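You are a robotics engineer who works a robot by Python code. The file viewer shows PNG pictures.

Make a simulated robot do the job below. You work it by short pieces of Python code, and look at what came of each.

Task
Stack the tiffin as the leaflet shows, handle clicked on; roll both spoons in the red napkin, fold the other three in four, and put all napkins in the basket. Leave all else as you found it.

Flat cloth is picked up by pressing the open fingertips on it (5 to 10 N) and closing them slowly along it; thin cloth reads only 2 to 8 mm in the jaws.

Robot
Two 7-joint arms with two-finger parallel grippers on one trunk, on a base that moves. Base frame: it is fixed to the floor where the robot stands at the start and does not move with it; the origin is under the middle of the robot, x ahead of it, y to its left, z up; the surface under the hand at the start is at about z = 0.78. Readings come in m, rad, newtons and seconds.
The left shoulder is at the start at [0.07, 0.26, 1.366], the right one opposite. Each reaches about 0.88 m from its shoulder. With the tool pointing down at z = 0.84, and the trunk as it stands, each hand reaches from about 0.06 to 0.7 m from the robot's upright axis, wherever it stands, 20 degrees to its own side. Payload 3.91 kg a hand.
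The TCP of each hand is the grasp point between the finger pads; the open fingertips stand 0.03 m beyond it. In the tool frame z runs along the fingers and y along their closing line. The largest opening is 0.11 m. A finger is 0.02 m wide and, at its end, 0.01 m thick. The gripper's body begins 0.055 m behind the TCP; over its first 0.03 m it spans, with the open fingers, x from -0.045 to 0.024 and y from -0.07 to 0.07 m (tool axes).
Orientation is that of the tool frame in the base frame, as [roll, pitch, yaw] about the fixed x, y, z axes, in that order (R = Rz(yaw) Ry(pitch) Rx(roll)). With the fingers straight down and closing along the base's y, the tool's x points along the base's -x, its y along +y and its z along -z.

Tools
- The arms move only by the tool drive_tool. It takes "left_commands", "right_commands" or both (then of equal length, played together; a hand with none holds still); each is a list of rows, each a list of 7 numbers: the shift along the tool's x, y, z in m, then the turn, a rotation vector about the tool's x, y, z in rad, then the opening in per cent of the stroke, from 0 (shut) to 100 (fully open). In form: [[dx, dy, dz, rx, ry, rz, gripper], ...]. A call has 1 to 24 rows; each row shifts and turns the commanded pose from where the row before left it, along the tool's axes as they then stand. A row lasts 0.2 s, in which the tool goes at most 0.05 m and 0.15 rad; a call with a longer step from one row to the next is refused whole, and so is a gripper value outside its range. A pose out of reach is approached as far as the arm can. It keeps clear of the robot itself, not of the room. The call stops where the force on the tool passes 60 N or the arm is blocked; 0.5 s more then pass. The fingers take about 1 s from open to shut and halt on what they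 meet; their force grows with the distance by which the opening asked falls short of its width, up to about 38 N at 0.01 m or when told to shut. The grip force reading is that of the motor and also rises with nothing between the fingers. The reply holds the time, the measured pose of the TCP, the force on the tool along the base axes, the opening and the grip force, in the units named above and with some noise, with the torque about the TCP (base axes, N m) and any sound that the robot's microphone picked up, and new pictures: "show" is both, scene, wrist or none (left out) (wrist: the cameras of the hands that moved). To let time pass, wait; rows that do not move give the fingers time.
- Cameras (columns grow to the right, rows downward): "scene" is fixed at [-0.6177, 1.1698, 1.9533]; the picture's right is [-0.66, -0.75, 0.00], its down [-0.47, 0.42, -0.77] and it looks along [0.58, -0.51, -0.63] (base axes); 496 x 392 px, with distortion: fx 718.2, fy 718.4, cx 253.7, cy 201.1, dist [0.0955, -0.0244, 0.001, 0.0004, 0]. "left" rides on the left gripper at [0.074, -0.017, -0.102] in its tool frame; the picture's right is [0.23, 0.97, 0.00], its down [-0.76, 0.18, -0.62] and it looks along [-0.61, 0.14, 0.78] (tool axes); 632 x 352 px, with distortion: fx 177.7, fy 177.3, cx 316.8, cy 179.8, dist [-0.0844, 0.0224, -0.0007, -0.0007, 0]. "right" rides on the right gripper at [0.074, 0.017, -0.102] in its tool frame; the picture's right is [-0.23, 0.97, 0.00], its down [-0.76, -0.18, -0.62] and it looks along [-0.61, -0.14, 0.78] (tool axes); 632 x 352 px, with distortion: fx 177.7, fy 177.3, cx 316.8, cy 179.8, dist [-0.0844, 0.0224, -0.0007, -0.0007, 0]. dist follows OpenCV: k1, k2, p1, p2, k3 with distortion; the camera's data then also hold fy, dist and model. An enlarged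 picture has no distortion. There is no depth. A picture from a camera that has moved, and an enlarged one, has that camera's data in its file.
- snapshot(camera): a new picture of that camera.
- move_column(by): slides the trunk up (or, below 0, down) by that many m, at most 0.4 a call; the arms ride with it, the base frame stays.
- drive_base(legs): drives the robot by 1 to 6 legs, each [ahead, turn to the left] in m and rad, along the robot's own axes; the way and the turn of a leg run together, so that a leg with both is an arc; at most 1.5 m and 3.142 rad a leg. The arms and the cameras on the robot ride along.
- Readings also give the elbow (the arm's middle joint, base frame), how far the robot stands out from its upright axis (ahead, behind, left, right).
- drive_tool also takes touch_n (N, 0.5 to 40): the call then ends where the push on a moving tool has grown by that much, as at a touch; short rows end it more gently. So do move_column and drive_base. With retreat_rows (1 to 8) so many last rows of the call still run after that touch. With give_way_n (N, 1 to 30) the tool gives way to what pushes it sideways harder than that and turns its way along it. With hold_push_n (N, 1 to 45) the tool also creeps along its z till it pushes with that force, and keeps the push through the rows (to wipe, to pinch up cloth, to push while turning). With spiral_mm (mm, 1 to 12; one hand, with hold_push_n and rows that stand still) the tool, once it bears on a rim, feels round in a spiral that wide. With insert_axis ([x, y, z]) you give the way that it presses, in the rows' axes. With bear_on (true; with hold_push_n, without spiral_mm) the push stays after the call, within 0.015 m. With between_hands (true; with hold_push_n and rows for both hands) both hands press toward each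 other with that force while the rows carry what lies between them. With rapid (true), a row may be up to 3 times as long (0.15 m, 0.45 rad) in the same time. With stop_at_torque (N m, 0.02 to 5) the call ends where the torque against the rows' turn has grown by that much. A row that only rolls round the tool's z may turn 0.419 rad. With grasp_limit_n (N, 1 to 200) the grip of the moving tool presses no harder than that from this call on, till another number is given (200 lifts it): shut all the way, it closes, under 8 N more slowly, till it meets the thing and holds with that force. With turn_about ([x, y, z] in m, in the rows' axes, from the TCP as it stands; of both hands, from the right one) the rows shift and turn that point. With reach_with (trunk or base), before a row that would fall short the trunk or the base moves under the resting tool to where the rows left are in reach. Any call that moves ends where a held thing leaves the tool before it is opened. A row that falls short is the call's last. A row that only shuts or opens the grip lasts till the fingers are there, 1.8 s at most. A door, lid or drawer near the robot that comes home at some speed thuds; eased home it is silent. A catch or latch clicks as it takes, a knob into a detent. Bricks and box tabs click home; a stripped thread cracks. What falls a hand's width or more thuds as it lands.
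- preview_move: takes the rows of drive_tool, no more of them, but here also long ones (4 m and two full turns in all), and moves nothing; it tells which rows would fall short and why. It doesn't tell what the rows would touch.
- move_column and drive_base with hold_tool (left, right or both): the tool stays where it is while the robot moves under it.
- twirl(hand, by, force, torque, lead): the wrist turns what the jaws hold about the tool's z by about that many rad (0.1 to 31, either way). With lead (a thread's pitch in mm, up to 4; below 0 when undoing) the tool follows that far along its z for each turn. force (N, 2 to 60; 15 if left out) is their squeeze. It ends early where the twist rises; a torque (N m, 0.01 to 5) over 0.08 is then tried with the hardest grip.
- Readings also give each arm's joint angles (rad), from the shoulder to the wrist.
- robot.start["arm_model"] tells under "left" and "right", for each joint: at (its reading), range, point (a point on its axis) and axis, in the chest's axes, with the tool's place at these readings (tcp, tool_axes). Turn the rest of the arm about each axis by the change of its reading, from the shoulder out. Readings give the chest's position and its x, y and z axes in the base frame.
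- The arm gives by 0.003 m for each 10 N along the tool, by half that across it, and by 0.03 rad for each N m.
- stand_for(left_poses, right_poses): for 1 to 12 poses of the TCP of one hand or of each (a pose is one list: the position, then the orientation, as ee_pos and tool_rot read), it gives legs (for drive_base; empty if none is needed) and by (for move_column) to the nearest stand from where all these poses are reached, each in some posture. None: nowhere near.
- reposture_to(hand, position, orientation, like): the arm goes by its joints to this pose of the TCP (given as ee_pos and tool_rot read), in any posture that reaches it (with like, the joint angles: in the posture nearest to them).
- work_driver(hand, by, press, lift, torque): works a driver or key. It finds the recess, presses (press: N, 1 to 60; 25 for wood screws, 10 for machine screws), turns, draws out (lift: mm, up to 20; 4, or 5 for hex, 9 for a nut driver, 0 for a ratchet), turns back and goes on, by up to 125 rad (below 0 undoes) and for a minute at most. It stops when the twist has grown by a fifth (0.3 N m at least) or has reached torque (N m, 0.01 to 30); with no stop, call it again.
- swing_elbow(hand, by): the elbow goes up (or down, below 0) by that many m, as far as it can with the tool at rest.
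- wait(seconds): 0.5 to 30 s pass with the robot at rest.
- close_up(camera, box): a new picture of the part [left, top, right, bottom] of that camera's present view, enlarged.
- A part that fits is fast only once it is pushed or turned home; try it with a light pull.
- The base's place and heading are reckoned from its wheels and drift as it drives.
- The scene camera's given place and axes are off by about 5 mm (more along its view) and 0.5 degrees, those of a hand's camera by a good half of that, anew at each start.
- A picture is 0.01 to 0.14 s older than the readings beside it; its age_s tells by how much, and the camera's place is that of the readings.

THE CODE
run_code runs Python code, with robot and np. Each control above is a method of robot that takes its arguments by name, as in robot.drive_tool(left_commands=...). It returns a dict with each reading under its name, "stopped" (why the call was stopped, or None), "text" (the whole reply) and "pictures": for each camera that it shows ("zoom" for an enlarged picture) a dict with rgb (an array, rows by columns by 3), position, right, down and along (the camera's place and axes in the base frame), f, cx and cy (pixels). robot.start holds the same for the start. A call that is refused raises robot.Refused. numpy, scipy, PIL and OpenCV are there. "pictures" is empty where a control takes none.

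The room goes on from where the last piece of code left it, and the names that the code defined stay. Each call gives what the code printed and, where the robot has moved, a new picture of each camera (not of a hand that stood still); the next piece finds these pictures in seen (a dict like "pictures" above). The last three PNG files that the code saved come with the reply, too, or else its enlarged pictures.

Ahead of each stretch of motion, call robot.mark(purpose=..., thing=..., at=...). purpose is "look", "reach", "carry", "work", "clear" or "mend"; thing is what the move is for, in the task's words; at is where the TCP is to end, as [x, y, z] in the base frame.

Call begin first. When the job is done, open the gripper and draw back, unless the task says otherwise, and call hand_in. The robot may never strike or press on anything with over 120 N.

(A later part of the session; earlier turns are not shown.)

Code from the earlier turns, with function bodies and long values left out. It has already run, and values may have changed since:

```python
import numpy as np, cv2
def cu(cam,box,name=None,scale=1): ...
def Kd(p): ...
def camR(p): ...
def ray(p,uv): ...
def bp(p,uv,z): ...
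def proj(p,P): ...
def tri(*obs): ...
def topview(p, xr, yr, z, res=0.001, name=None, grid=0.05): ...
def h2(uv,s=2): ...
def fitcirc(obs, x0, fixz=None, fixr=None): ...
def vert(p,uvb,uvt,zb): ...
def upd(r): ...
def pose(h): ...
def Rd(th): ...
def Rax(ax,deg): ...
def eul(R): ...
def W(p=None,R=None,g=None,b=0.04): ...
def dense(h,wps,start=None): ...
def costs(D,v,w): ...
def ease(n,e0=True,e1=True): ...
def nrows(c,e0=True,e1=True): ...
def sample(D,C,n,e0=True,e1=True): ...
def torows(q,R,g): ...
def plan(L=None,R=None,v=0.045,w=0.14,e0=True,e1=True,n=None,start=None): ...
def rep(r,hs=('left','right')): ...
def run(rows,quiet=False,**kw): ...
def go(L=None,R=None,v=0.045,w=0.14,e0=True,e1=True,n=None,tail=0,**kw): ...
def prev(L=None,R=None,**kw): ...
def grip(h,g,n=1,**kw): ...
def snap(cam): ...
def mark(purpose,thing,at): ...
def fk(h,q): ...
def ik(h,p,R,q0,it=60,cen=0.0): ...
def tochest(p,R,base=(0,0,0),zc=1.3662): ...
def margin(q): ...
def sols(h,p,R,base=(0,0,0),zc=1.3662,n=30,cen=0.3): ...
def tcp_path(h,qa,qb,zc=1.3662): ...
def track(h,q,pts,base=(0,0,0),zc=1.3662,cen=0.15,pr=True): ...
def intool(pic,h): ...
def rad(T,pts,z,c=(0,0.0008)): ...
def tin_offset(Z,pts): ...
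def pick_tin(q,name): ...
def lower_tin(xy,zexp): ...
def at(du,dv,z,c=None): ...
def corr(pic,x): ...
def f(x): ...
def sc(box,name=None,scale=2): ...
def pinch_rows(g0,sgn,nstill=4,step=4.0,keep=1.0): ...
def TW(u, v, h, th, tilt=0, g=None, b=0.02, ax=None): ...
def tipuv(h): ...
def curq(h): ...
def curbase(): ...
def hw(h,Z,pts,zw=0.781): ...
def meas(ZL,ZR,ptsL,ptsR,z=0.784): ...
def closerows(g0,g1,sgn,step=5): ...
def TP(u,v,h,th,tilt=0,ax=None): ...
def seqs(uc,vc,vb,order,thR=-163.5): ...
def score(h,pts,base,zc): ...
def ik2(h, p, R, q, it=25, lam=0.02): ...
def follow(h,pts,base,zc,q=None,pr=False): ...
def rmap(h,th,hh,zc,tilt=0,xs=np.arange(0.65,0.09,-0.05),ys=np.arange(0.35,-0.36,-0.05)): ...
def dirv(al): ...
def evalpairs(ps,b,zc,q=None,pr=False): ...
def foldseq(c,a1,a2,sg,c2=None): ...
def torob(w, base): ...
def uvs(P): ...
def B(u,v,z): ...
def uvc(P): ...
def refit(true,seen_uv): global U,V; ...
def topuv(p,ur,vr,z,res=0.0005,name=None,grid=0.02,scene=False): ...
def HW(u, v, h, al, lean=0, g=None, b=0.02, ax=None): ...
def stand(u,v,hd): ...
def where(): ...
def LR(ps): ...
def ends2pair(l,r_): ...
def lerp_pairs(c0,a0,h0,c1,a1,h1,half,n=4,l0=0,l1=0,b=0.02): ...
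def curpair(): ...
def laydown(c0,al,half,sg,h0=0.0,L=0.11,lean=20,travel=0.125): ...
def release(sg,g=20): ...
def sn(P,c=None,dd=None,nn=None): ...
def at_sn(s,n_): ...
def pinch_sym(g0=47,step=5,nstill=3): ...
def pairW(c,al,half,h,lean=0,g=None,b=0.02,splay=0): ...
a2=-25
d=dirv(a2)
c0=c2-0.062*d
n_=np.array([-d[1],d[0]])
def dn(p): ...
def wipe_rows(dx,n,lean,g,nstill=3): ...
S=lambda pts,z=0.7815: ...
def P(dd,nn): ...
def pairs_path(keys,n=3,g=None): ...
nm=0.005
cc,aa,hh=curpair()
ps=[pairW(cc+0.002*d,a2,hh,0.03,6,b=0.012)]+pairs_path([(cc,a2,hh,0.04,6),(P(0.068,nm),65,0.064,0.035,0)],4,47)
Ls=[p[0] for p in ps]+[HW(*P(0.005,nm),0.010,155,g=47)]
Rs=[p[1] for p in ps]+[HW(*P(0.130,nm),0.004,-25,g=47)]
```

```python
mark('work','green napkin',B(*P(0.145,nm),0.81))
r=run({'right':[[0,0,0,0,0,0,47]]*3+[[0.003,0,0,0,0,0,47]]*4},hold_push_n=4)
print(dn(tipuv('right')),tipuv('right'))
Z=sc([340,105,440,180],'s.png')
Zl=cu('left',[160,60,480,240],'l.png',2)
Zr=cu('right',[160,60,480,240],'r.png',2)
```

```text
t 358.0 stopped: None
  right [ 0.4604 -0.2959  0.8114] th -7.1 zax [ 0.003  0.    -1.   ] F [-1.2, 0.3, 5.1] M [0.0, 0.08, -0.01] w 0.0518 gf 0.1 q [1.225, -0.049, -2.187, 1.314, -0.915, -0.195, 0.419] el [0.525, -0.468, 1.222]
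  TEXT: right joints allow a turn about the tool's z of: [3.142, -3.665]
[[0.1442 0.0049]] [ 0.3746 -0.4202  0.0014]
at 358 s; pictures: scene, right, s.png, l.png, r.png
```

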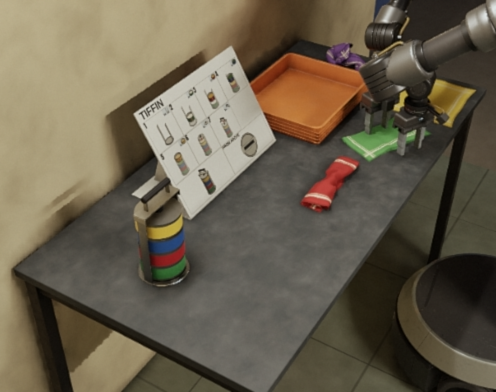

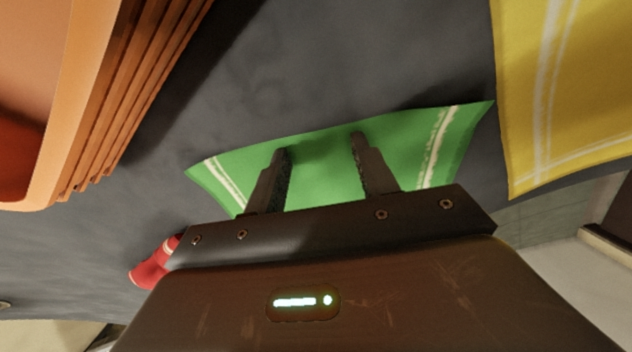

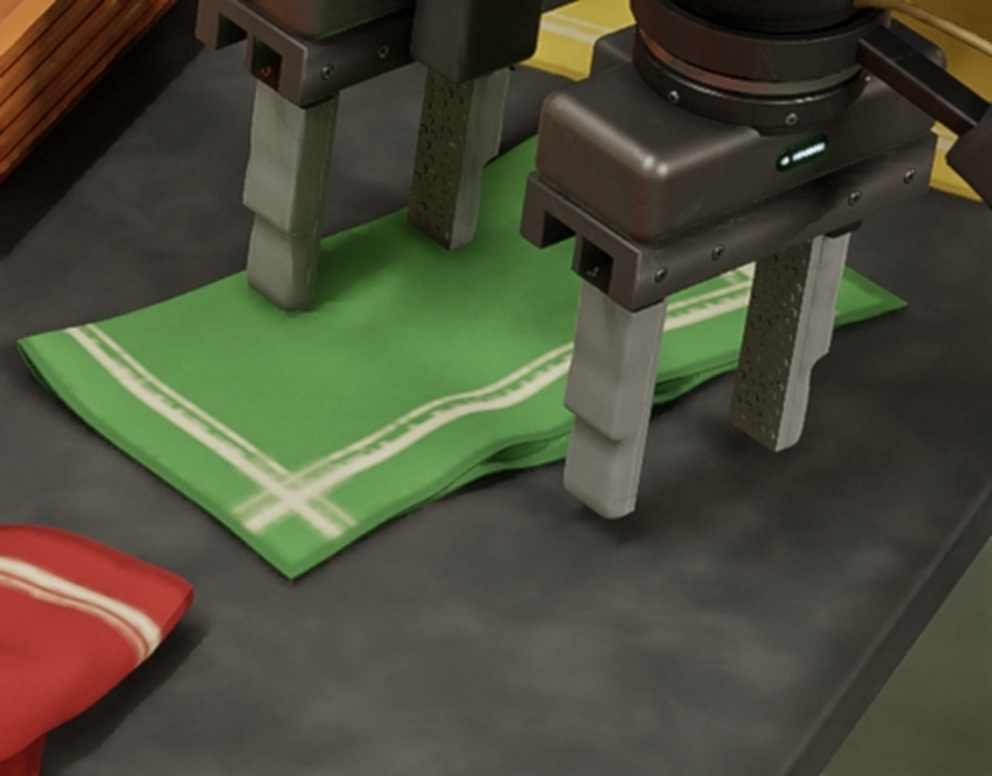

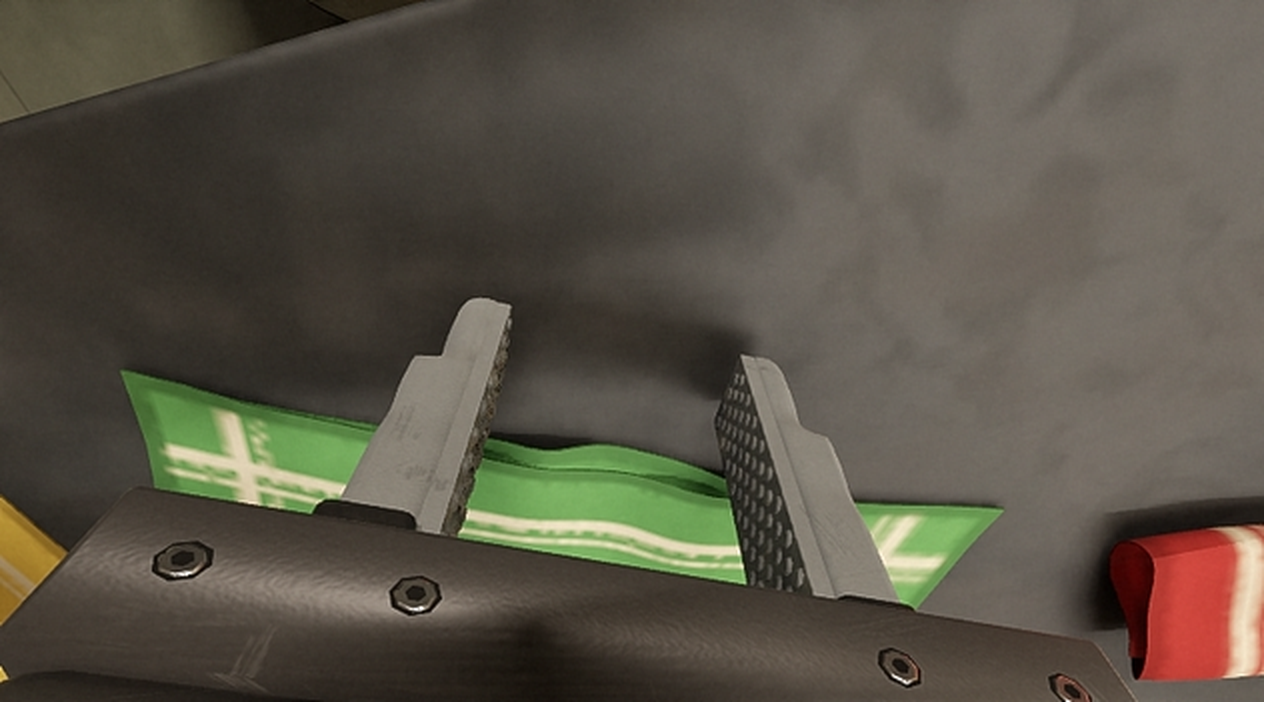

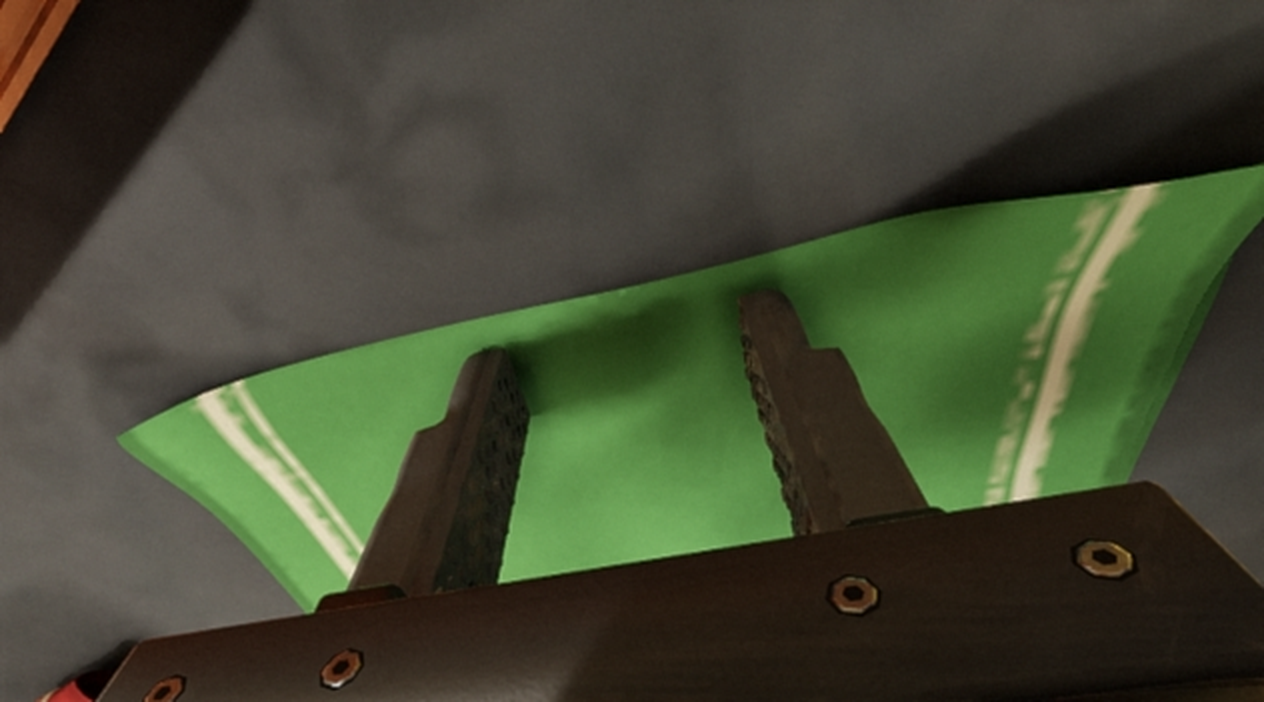

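```python
for z in (0.782,0.786):
    print(z,'lower',dn(hw('left',Zl,[(490,440),(550,450),(610,444),(660,455),(720,476)],z)).tolist())
    print(z,'top',dn(hw('left',Zl,[(485,458),(560,472),(640,478),(725,496)],z)).tolist())
print('corners',dn(hw('left',Zl,[(121,371),(1004,509)],0.782)).tolist())
print('fold',dn(hw('right',Zr,[(118,439),(500,311),(750,255),(1262,165)],0.786)).tolist())
print('S lower',S([(440,495),(490,472),(530,467),(565,460),(660,402),(700,384),(735,368)]).tolist(), S([(291,580),(907,305),(17,342)]).tolist())
```

```text
0.782 lower [[0.0381, -0.0226], [0.0378, -0.0064], [0.0321, 0.009], [0.0326, 0.023], [0.0359, 0.0412]]
0.782 top [[0.0445, -0.0233], [0.0447, -0.0025], [0.0417, 0.0197], [0.0426, 0.045]]
0.786 lower [[0.035, -0.0223], [0.0347, -0.0066], [0.0292, 0.0084], [0.0297, 0.022], [0.0329, 0.0397]]
0.786 top [[0.0413, -0.023], [0.0414, -0.0027], [0.0385, 0.0188], [0.0394, 0.0434]]
corners [[0.0378, -0.114], [0.0288, 0.1252]]
fold [[0.1544, 0.1315], [0.1652, 0.0288], [0.1653, -0.024], [0.161, -0.1172]]
S lower [[0.0399, 0.0641], [0.0409, 0.0444], [0.0366, 0.0331], [0.0338, 0.0223], [0.041, -0.0209], [0.0417, -0.037], [0.0423, -0.0514]] [[0.0311, 0.1268], [0.0394, -0.1172], [0.1663, 0.1166]]
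at 358 s; pictures: none, as the robot has not moved
```

```python
Ls=[HW(*P(0.020,nm),0.012,155,g=47,b=0.005),HW(*P(0.043,nm),0.010,155,g=47,b=0.004),HW(*P(0.043,nm),0.003,155,g=47)]
Rs=[HW(*P(0.1445,nm),0.007,-25,g=47,b=0.002),HW(*P(0.154,nm),0.008,-25,g=47,b=0.003),HW(*P(0.154,nm),0.003,-25,g=47)]
rr=prev(L=Ls,R=Rs,v=0.012)
cb,zc=curbase()
for s in (1,-1):
    ps=[pairW(P(0.0985,nm),65,0.0555,0.002),pairW(P(0.0985,nm+s*0.026),65,0.0555,0.002),pairW(P(0.0985,nm+s*0.026),65,0.0555,0.06),pairW(P(0.0985,nm+s*0.026),65,0.0555,0.12),pairW((0.36,-0.40),30,0.0555,0.19),pairW((0.36,-0.42),5,0.0555,0.19)]
    print(s,evalpairs(ps,cb,zc,{h:curq(h) for h in ('left','right')}))
    rr=prev(**LR(ps),v=0.04)
```

```text
5 rows; every row is in reach
1 [[0.38 0.43 0.32 0.17 0.41 0.38]
 [0.41 0.35 0.36 0.36 0.44 0.44]]
14 rows; every row is in reach
-1 [[0.38 0.33 0.23 0.07 0.41 0.38]
 [0.41 0.45 0.45 0.44 0.44 0.44]]
14 rows; left hand would fall short: row 9 (row 9: the arm would meet the other arm; short by 0.013 m and 0.07 rad; the last pose is in reach with the trunk moved by -0.1 m; with reach_with the robot looks for a place from which the rows are in reach)
right hand would fall short: row 9 (row 9: the arm would meet the other arm; short by 0.007 m and 0.07 rad; another posture of the arm reaches the last pose; with reach_with the robot looks for a place from which the rows are in reach)
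at 358 s; pictures: scene
```

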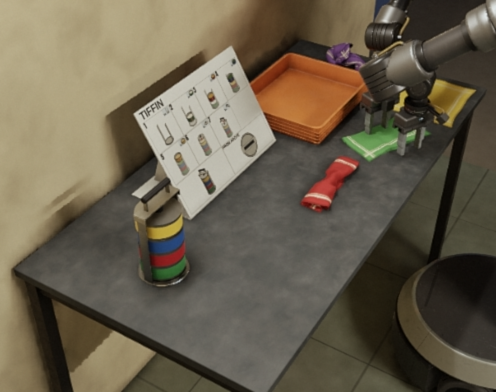

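```python
mark('reach','green napkin',Ls[-1]['p'])
r=go(L=Ls,R=Rs,v=0.012)
print(dn(tipuv('left')),dn(tipuv('right')),tipuv('left'),tipuv('right'))
Z=sc([340,105,440,180],'s.png')
Zl=cu('left',[160,60,480,240],'l.png',2)
Zr=cu('right',[160,60,480,240],'r.png',2)
```

```text
t 360.4 stopped: None
  left [ 0.3603 -0.2833  0.8128] th 173.1 zax [-0.002  0.004 -1.   ] F [-0.5, 0.4, 0.0] M [-0.05, -0.08, 0.01] w 0.0522 gf 0.1 q [1.255, -0.129, -2.33, 1.569, -0.857, -0.312, 2.7] el [0.344, -0.105, 1.231]
  right [ 0.4714 -0.298   0.8117] th -7.2 zax [ 0.005 -0.    -1.   ] F [0.0, 0.1, 0.2] M [0.02, 0.0, -0.01] w 0.0518 gf 0.1 q [1.218, -0.028, -2.161, 1.293, -0.929, -0.197, 0.379] el [0.528, -0.475, 1.22]
  TEXT: left joints allow a turn about the tool's z of: [2.967, 0.0] | right joints allow a turn about the tool's z of: [3.142, 0.0]
[[0.0432 0.005 ]] [[0.1554 0.0042]] [ 0.283  -0.3775  0.0028] [ 0.3845 -0.4256  0.0017]
at 360 s; pictures: scene, right, left, s.png, l.png, r.png
```

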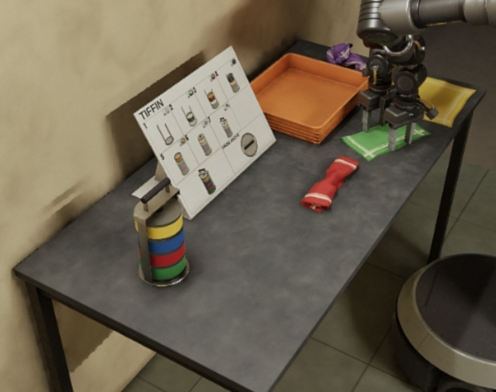

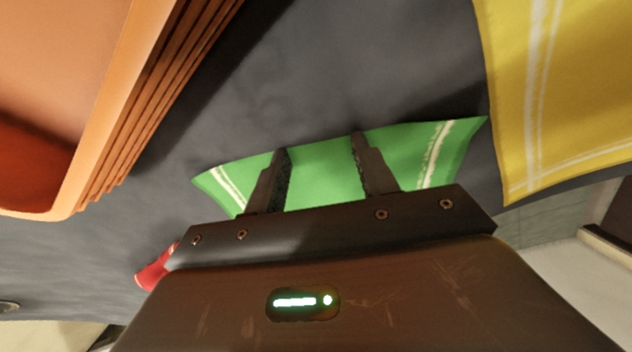

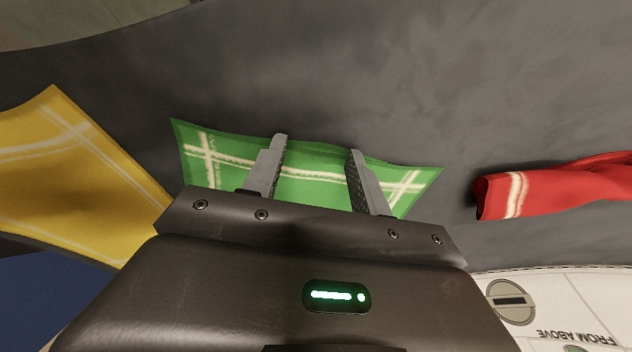

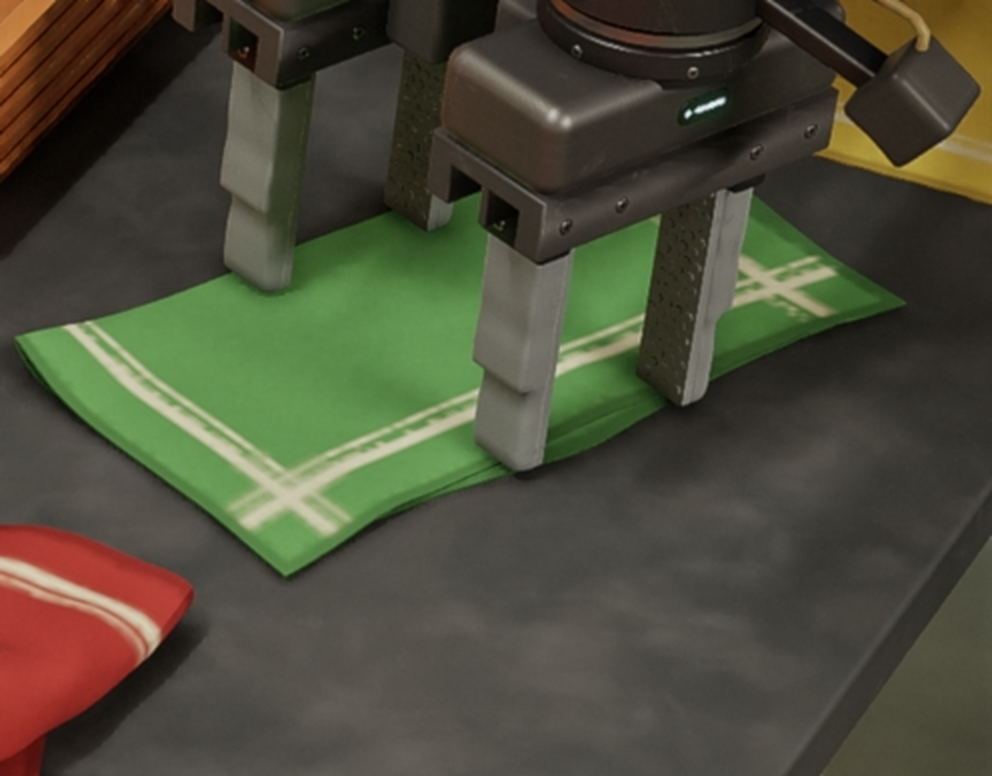

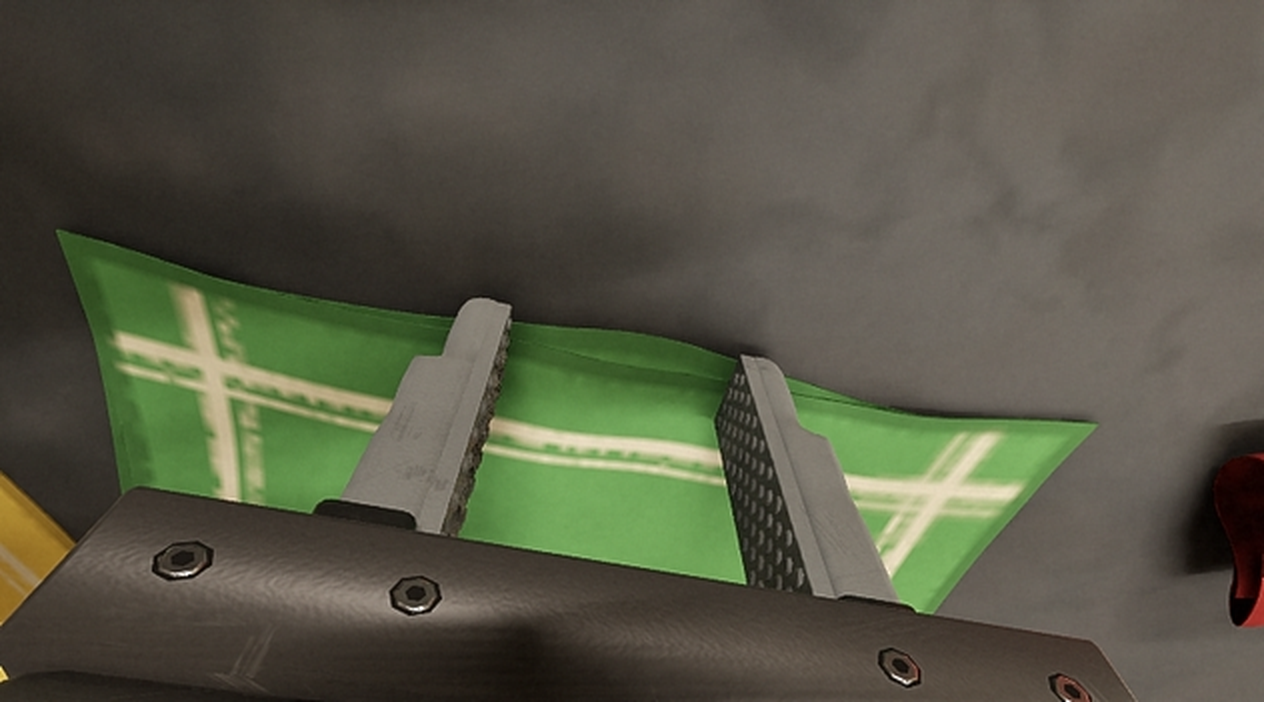

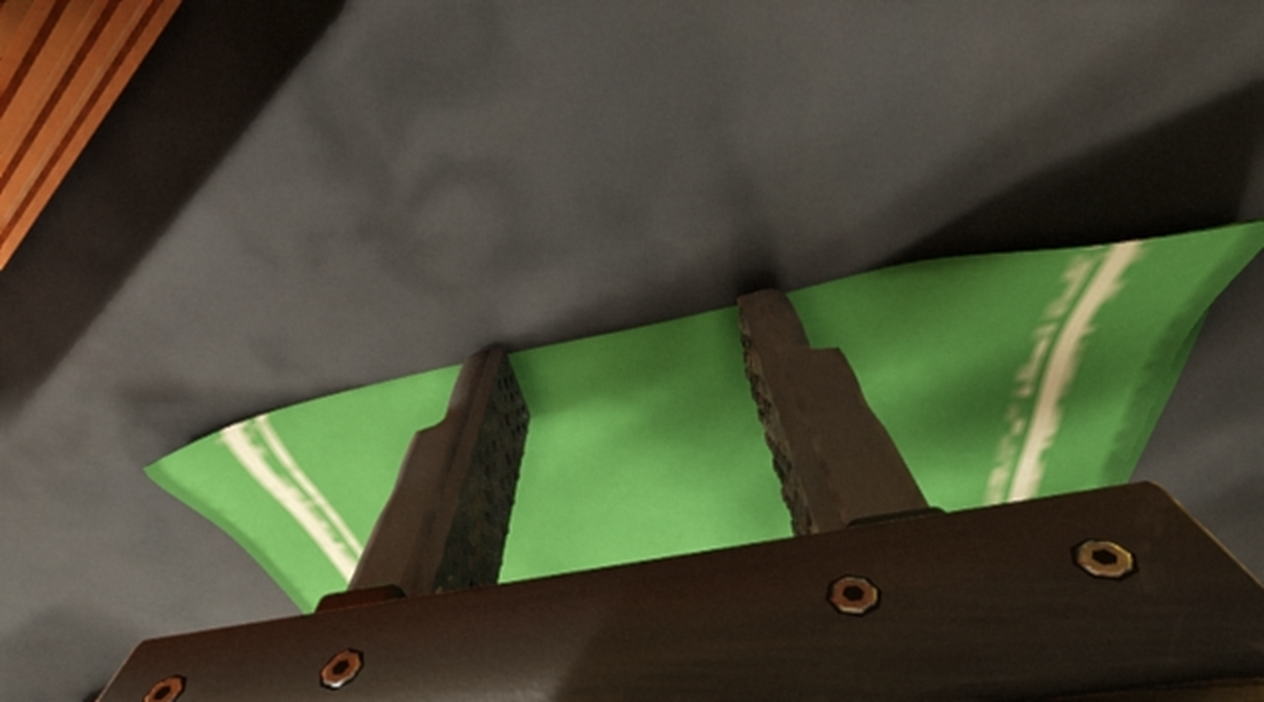

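```python
mark('work','green napkin',B(*P(0.043,nm+0.026),0.812))
r=run({'left':pinch_rows(47,+1,3),'right':pinch_rows(47,-1,3)},hold_push_n=6.5)
print(dn(tipuv('left')),dn(tipuv('right')),tipuv('left'),tipuv('right'))
Z=sc([330,105,430,180],'s.png')
Zl=cu('left',[200,80,440,215],'l.png',2)
Zr=cu('right',[200,80,440,215],'r.png',2)
```

```text
t 364.1 stopped: None
  left [ 0.3639 -0.2595  0.8119] th 173.0 zax [-0.001 -0.006 -1.   ] F [0.0, -0.9, 4.7] M [-0.07, -0.09, -0.01] w 0.0018 gf 19.9 q [1.267, -0.07, -2.334, 1.574, -0.827, -0.302, 2.637] el [0.339, -0.083, 1.234]
  right [ 0.4744 -0.2736  0.8114] th -7.3 zax [-0.003 -0.003 -1.   ] F [-0.7, -0.6, 3.9] M [0.0, 0.07, -0.01] w 0.0018 gf 15.2 q [1.208, -0.091, -2.152, 1.169, -0.941, -0.131, 0.339] el [0.513, -0.456, 1.218]
  TEXT: left joints allow a turn about the tool's z of: [2.967, 0.0] | right joints allow a turn about the tool's z of: [2.618, 0.0]
[[0.0438 0.0288]] [[0.1551 0.0287]] [ 0.2937 -0.3562  0.0019] [ 0.3945 -0.4033  0.0014]
at 364 s; pictures: scene, right, left, s.png, l.png, r.png
```

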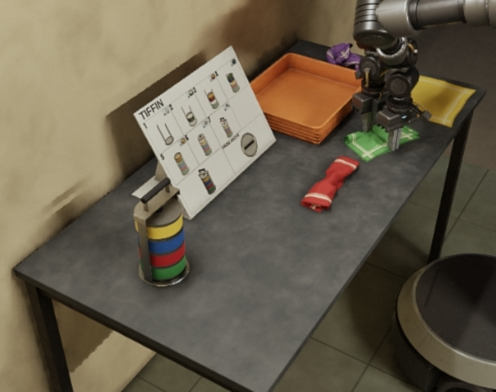

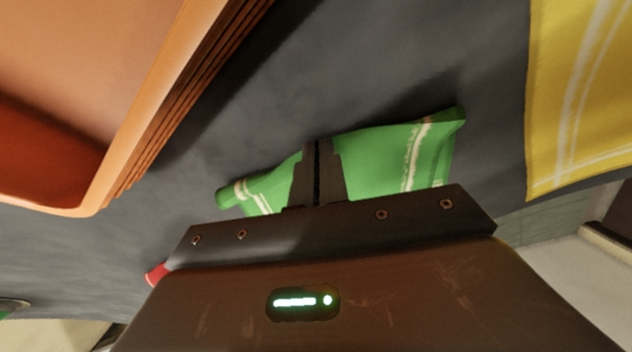

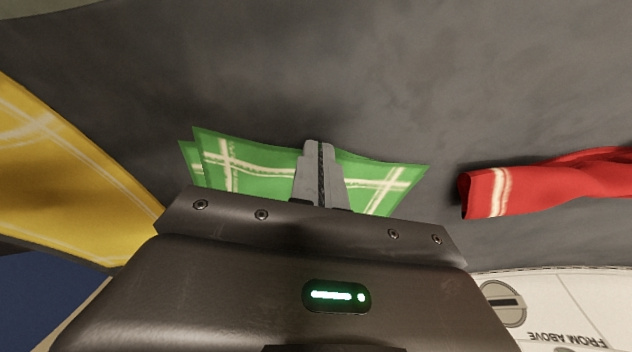

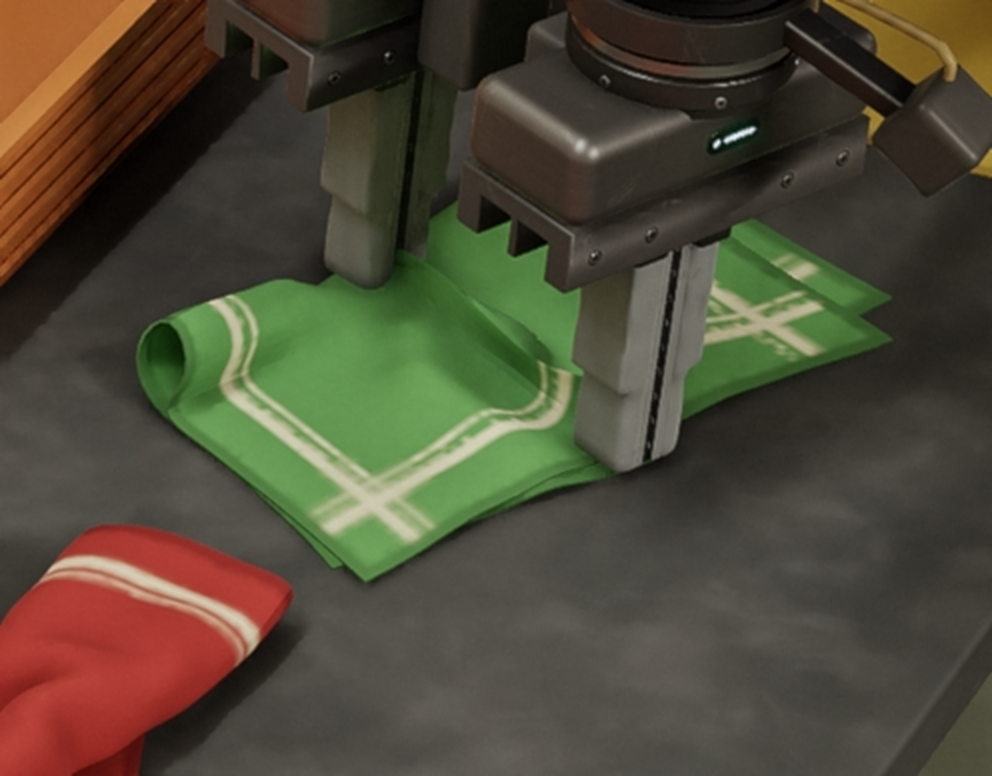

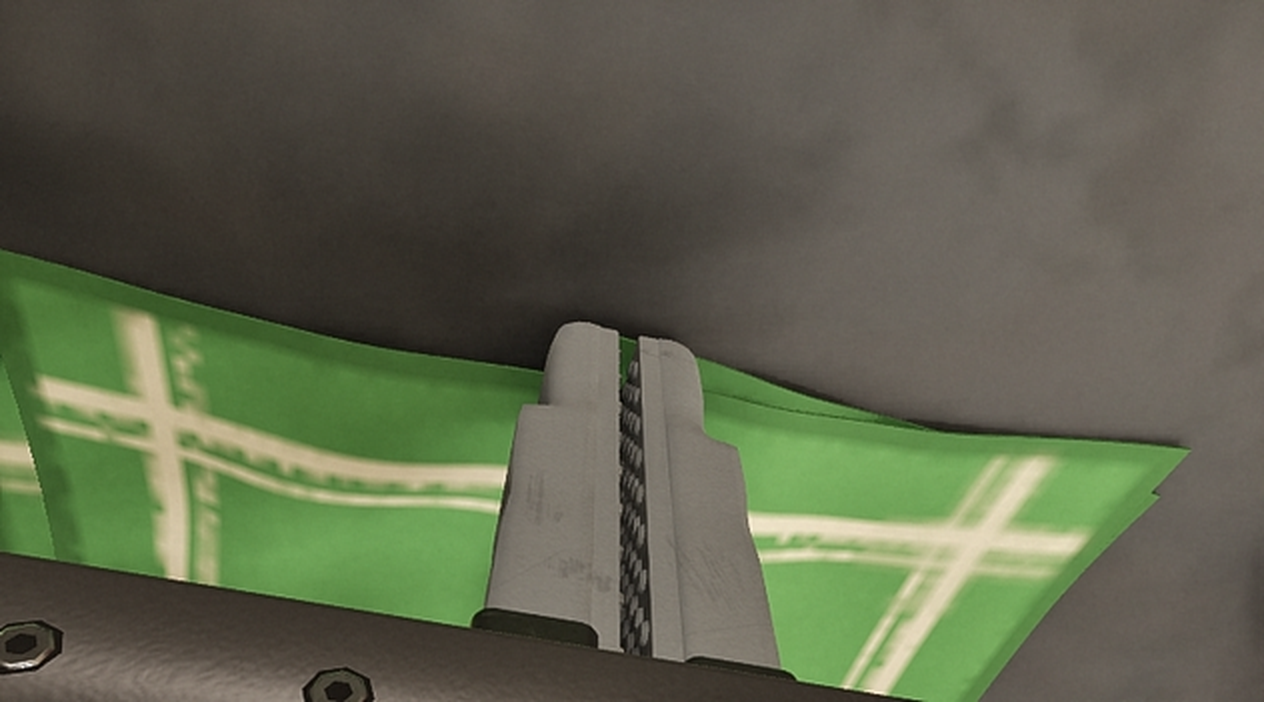

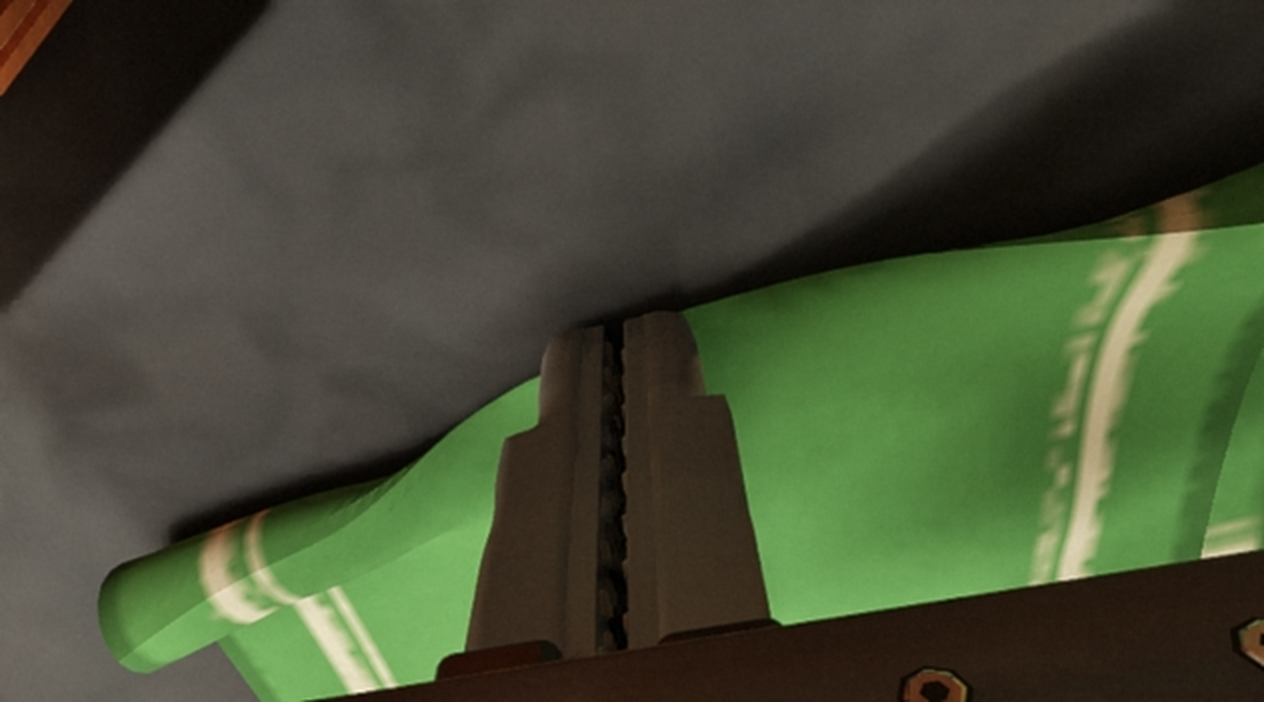

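```python
cc,aa,hh=curpair()
p=pairW(cc,aa,hh+0.001,0.04)
mark('work','green napkin',p[0]['p'])
r=go(**LR([p]),v=0.012)
Z=sc([330,100,430,175],'s.png')
Zl=cu('left',[200,80,440,215],'l.png',2)
Zr=cu('right',[200,80,440,215],'r.png',2)
```

```text
t 364.6 stopped: stopped in row 1 (left hand): the arm was blocked (arm near the other arm); the commanded pose is now the measured one
  left [ 0.3648 -0.2587  0.8122] th 173.0 zax [-0.004 -0.005 -1.   ] F [-0.5, 0.2, 0.9] M [-0.04, -0.09, 0.0] w 0.0018 gf 20.1 q [1.267, -0.072, -2.33, 1.574, -0.831, -0.3, 2.639] el [0.339, -0.083, 1.234]
  right [ 0.4752 -0.2727  0.8117] th -7.4 zax [-0.003 -0.003 -1.   ] F [-0.1, -0.2, 0.0] M [0.02, 0.02, -0.01] w 0.0018 gf 15.9 q [1.21, -0.089, -2.15, 1.171, -0.942, -0.131, 0.34] el [0.514, -0.456, 1.219]
  TEXT: left joints allow a turn about the tool's z of: [2.967, 0.0] | right joints allow a turn about the tool's z of: [2.618, 0.0] | stops so far: 1 | stopped in row 1 (left hand): the arm was blocked (arm near the other arm); the commanded pose is now the measured one
at 365 s; pictures: scene, s.png, l.png, r.png
```

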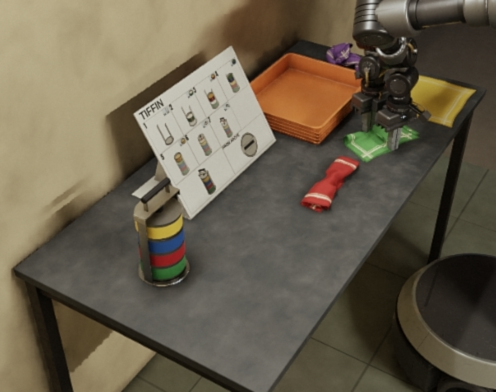

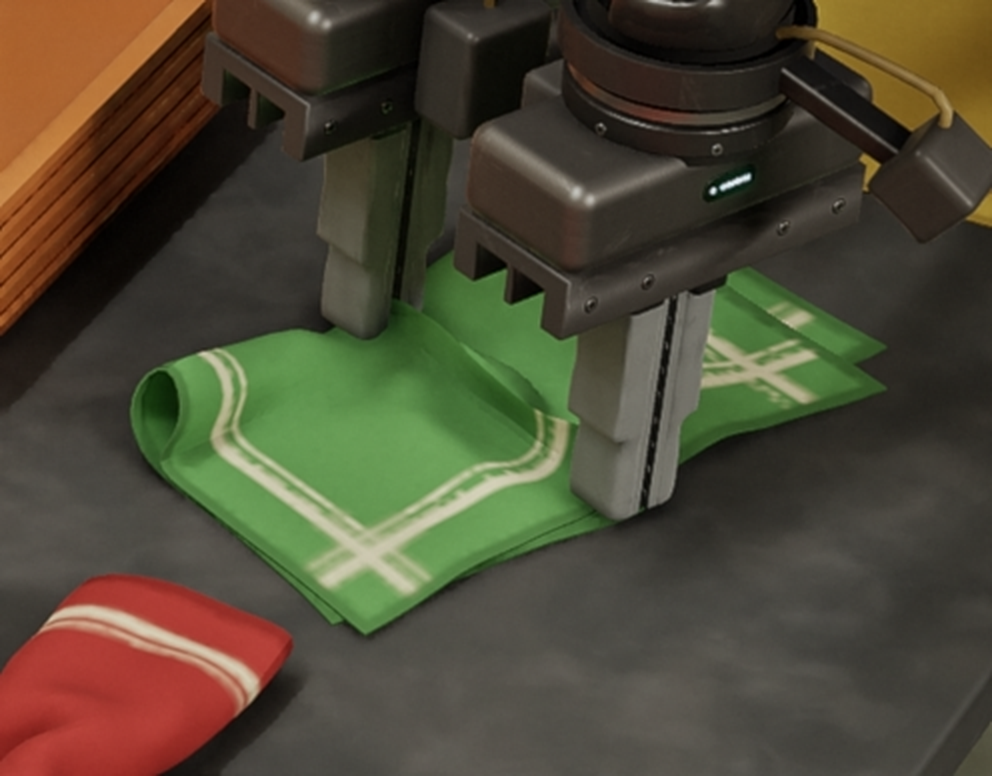

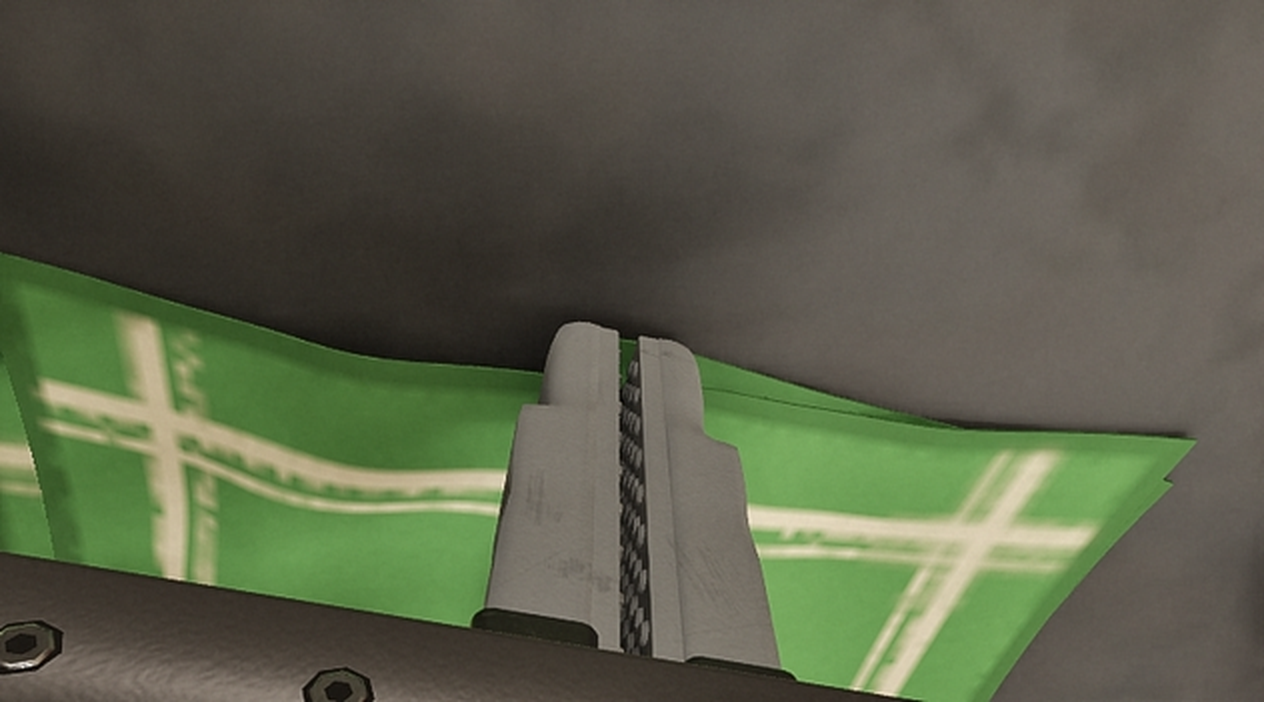

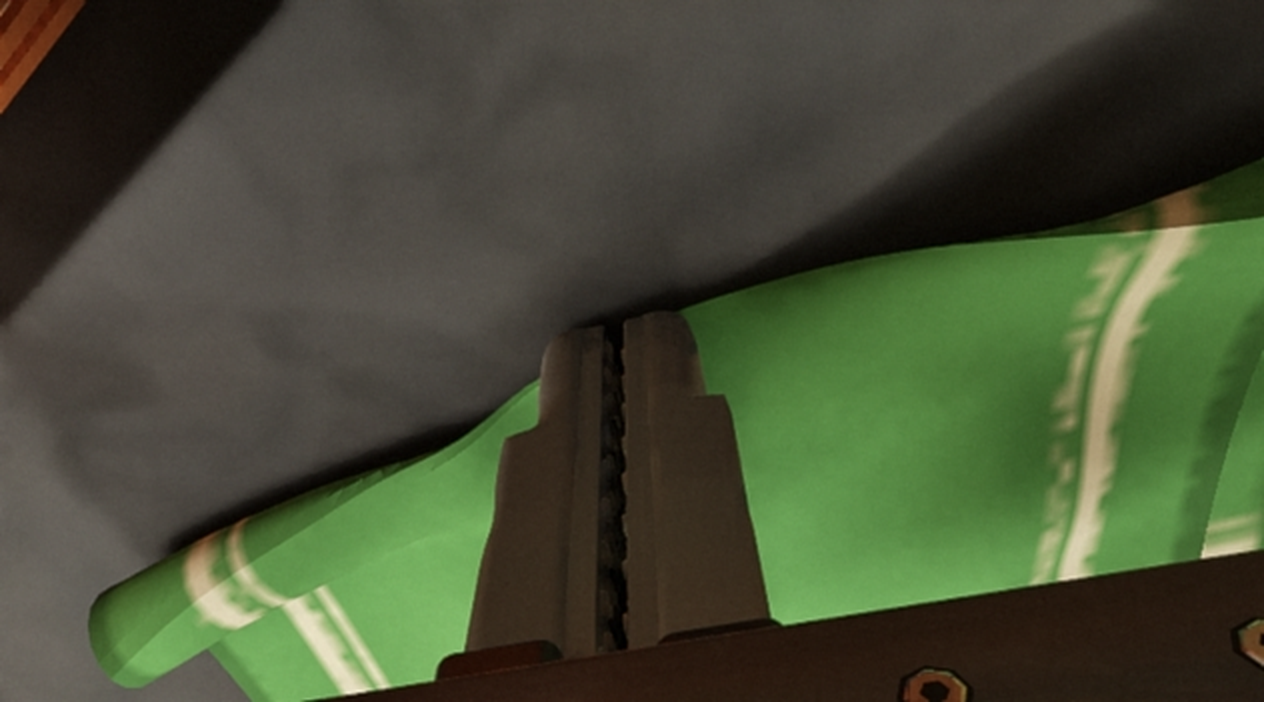

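```python
cc,aa,hh=curpair()
ps=[pairW(cc,aa,hh,0.005,splay=2.5,b=0.002),pairW(cc,aa,hh+0.001,0.04,splay=4)]
print([ (uvc(w['p'])[0]).round(4) for w in ps[1]], [w['R'][:,2].round(3) for w in ps[1]])
rr=prev(**LR(ps),v=0.012)
if 'fall short' not in rr['text']:
    r=go(**LR(ps),v=0.012)
    Z=sc([330,100,430,175],'s.png')
    Zl=cu('left',[200,80,440,215],'l.png',2)
    Zr=cu('right',[200,80,440,215],'r.png',2)
```

```text
[array([ 0.2919, -0.3544,  0.8499]), array([ 0.3984, -0.404 ,  0.8499])] [array([ 0.069, -0.009, -0.998]), array([-0.069,  0.009, -0.998])]
5 rows; every row is in reach
t 366.1 stopped: None
  left [ 0.361  -0.2587  0.8494] th 173.0 zax [ 0.07  -0.007 -0.998] F [0.9, 0.5, 0.1] M [-0.07, -0.04, -0.02] w 0.0018 gf 19.9 q [1.255, 0.028, -2.155, 1.733, -0.995, -0.466, 2.663] el [0.326, -0.051, 1.233]
  right [ 0.4772 -0.2734  0.8493] th -7.1 zax [-0.068  0.007 -0.998] F [-1.0, -0.1, -0.5] M [0.04, 0.02, -0.01] w 0.0018 gf 15.2 q [1.281, -0.037, -2.096, 1.278, -0.979, -0.073, 0.36] el [0.534, -0.467, 1.244]
  TEXT: left joints allow a turn about the tool's z of: [5.76, -0.524] | right joints allow a turn about the tool's z of: [2.967, -3.665] | stops so far: 1
at 366 s; pictures: scene, right, left, s.png, l.png, r.png
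```

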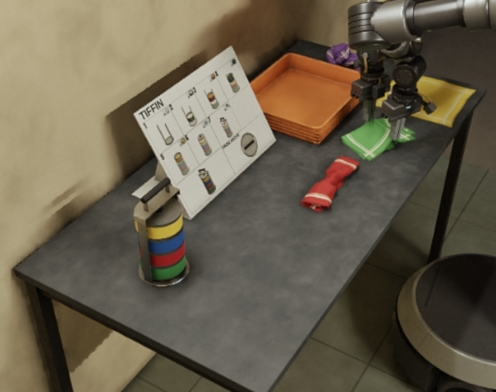

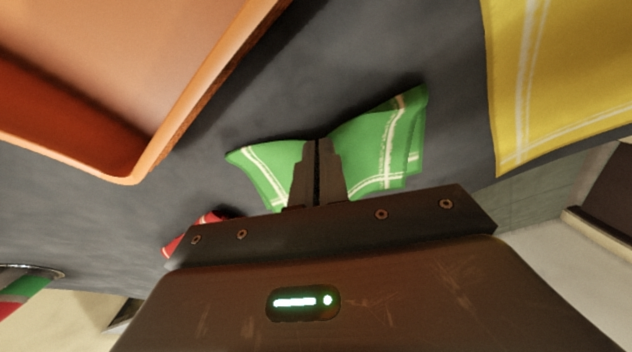

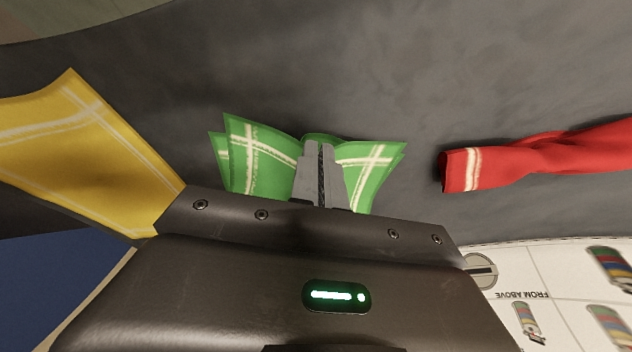

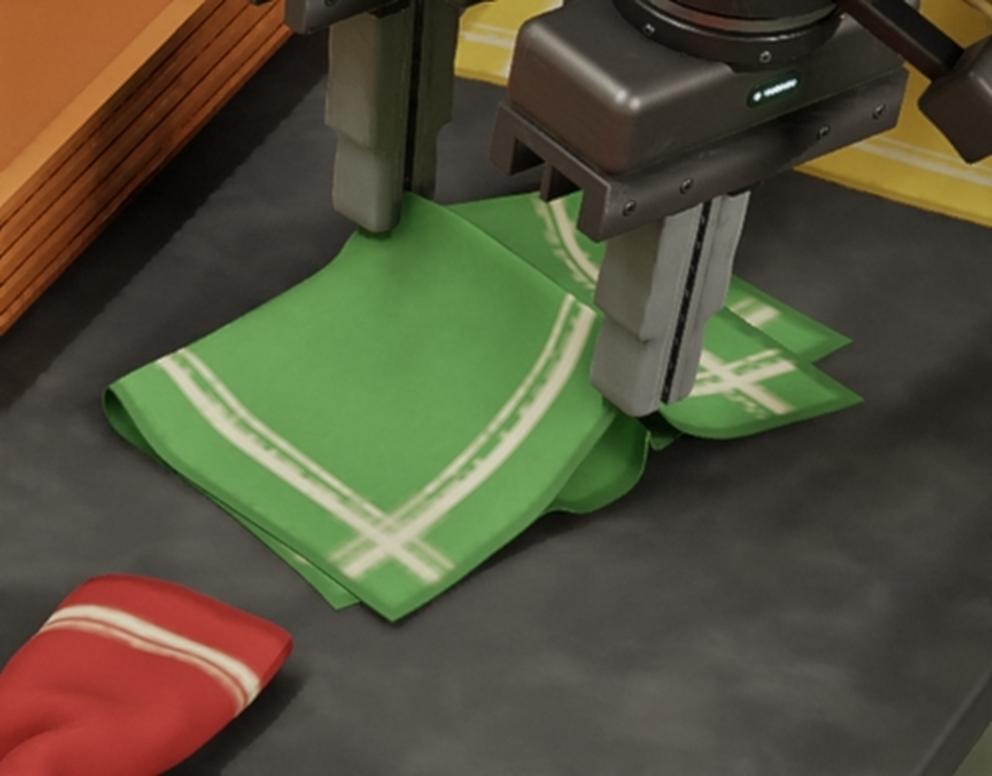

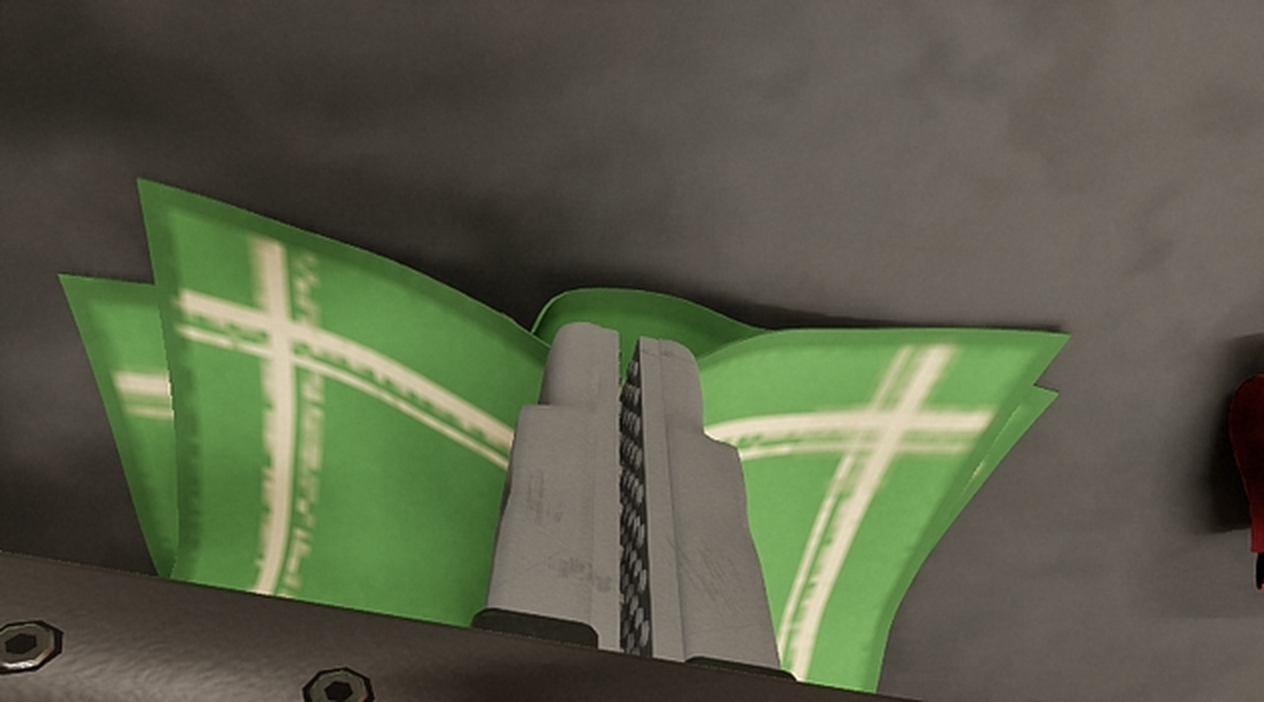

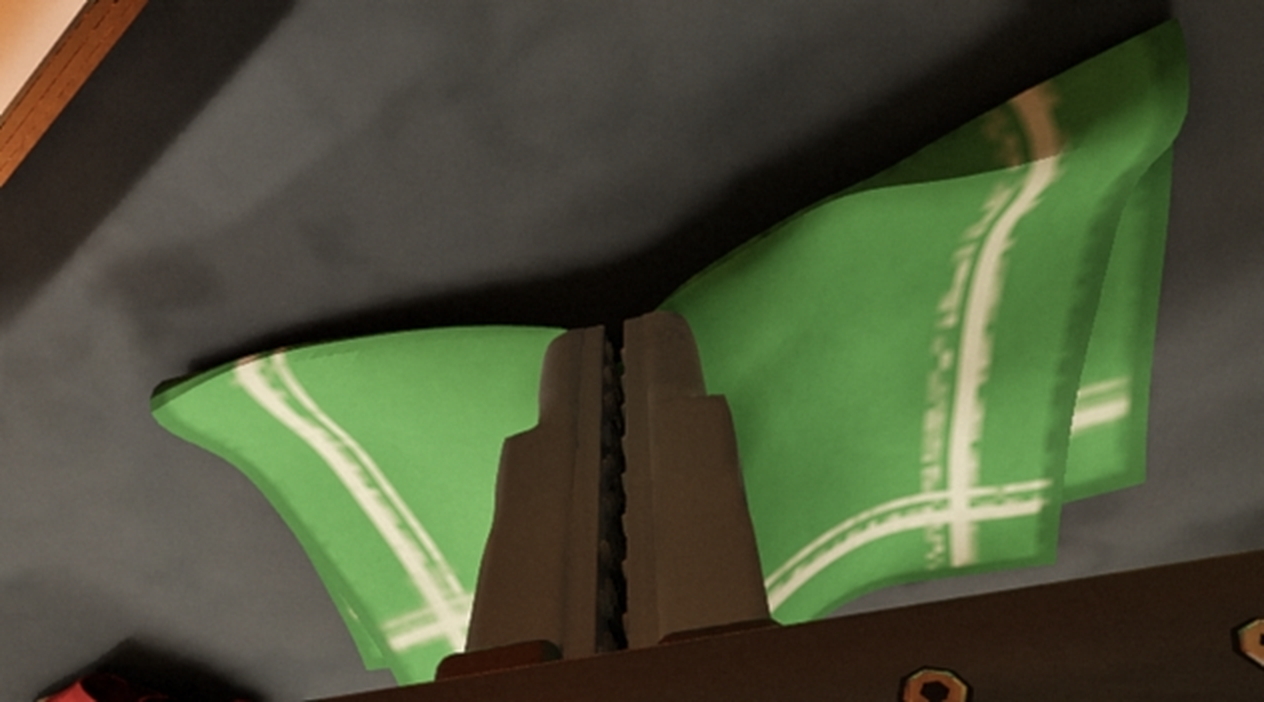

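```python
Z=sc([362,118,422,165],'s.png')
Zl=cu('left',[270,110,380,172],'l.png',2)
```

```text
at 366 s; pictures: s.png, l.png
```

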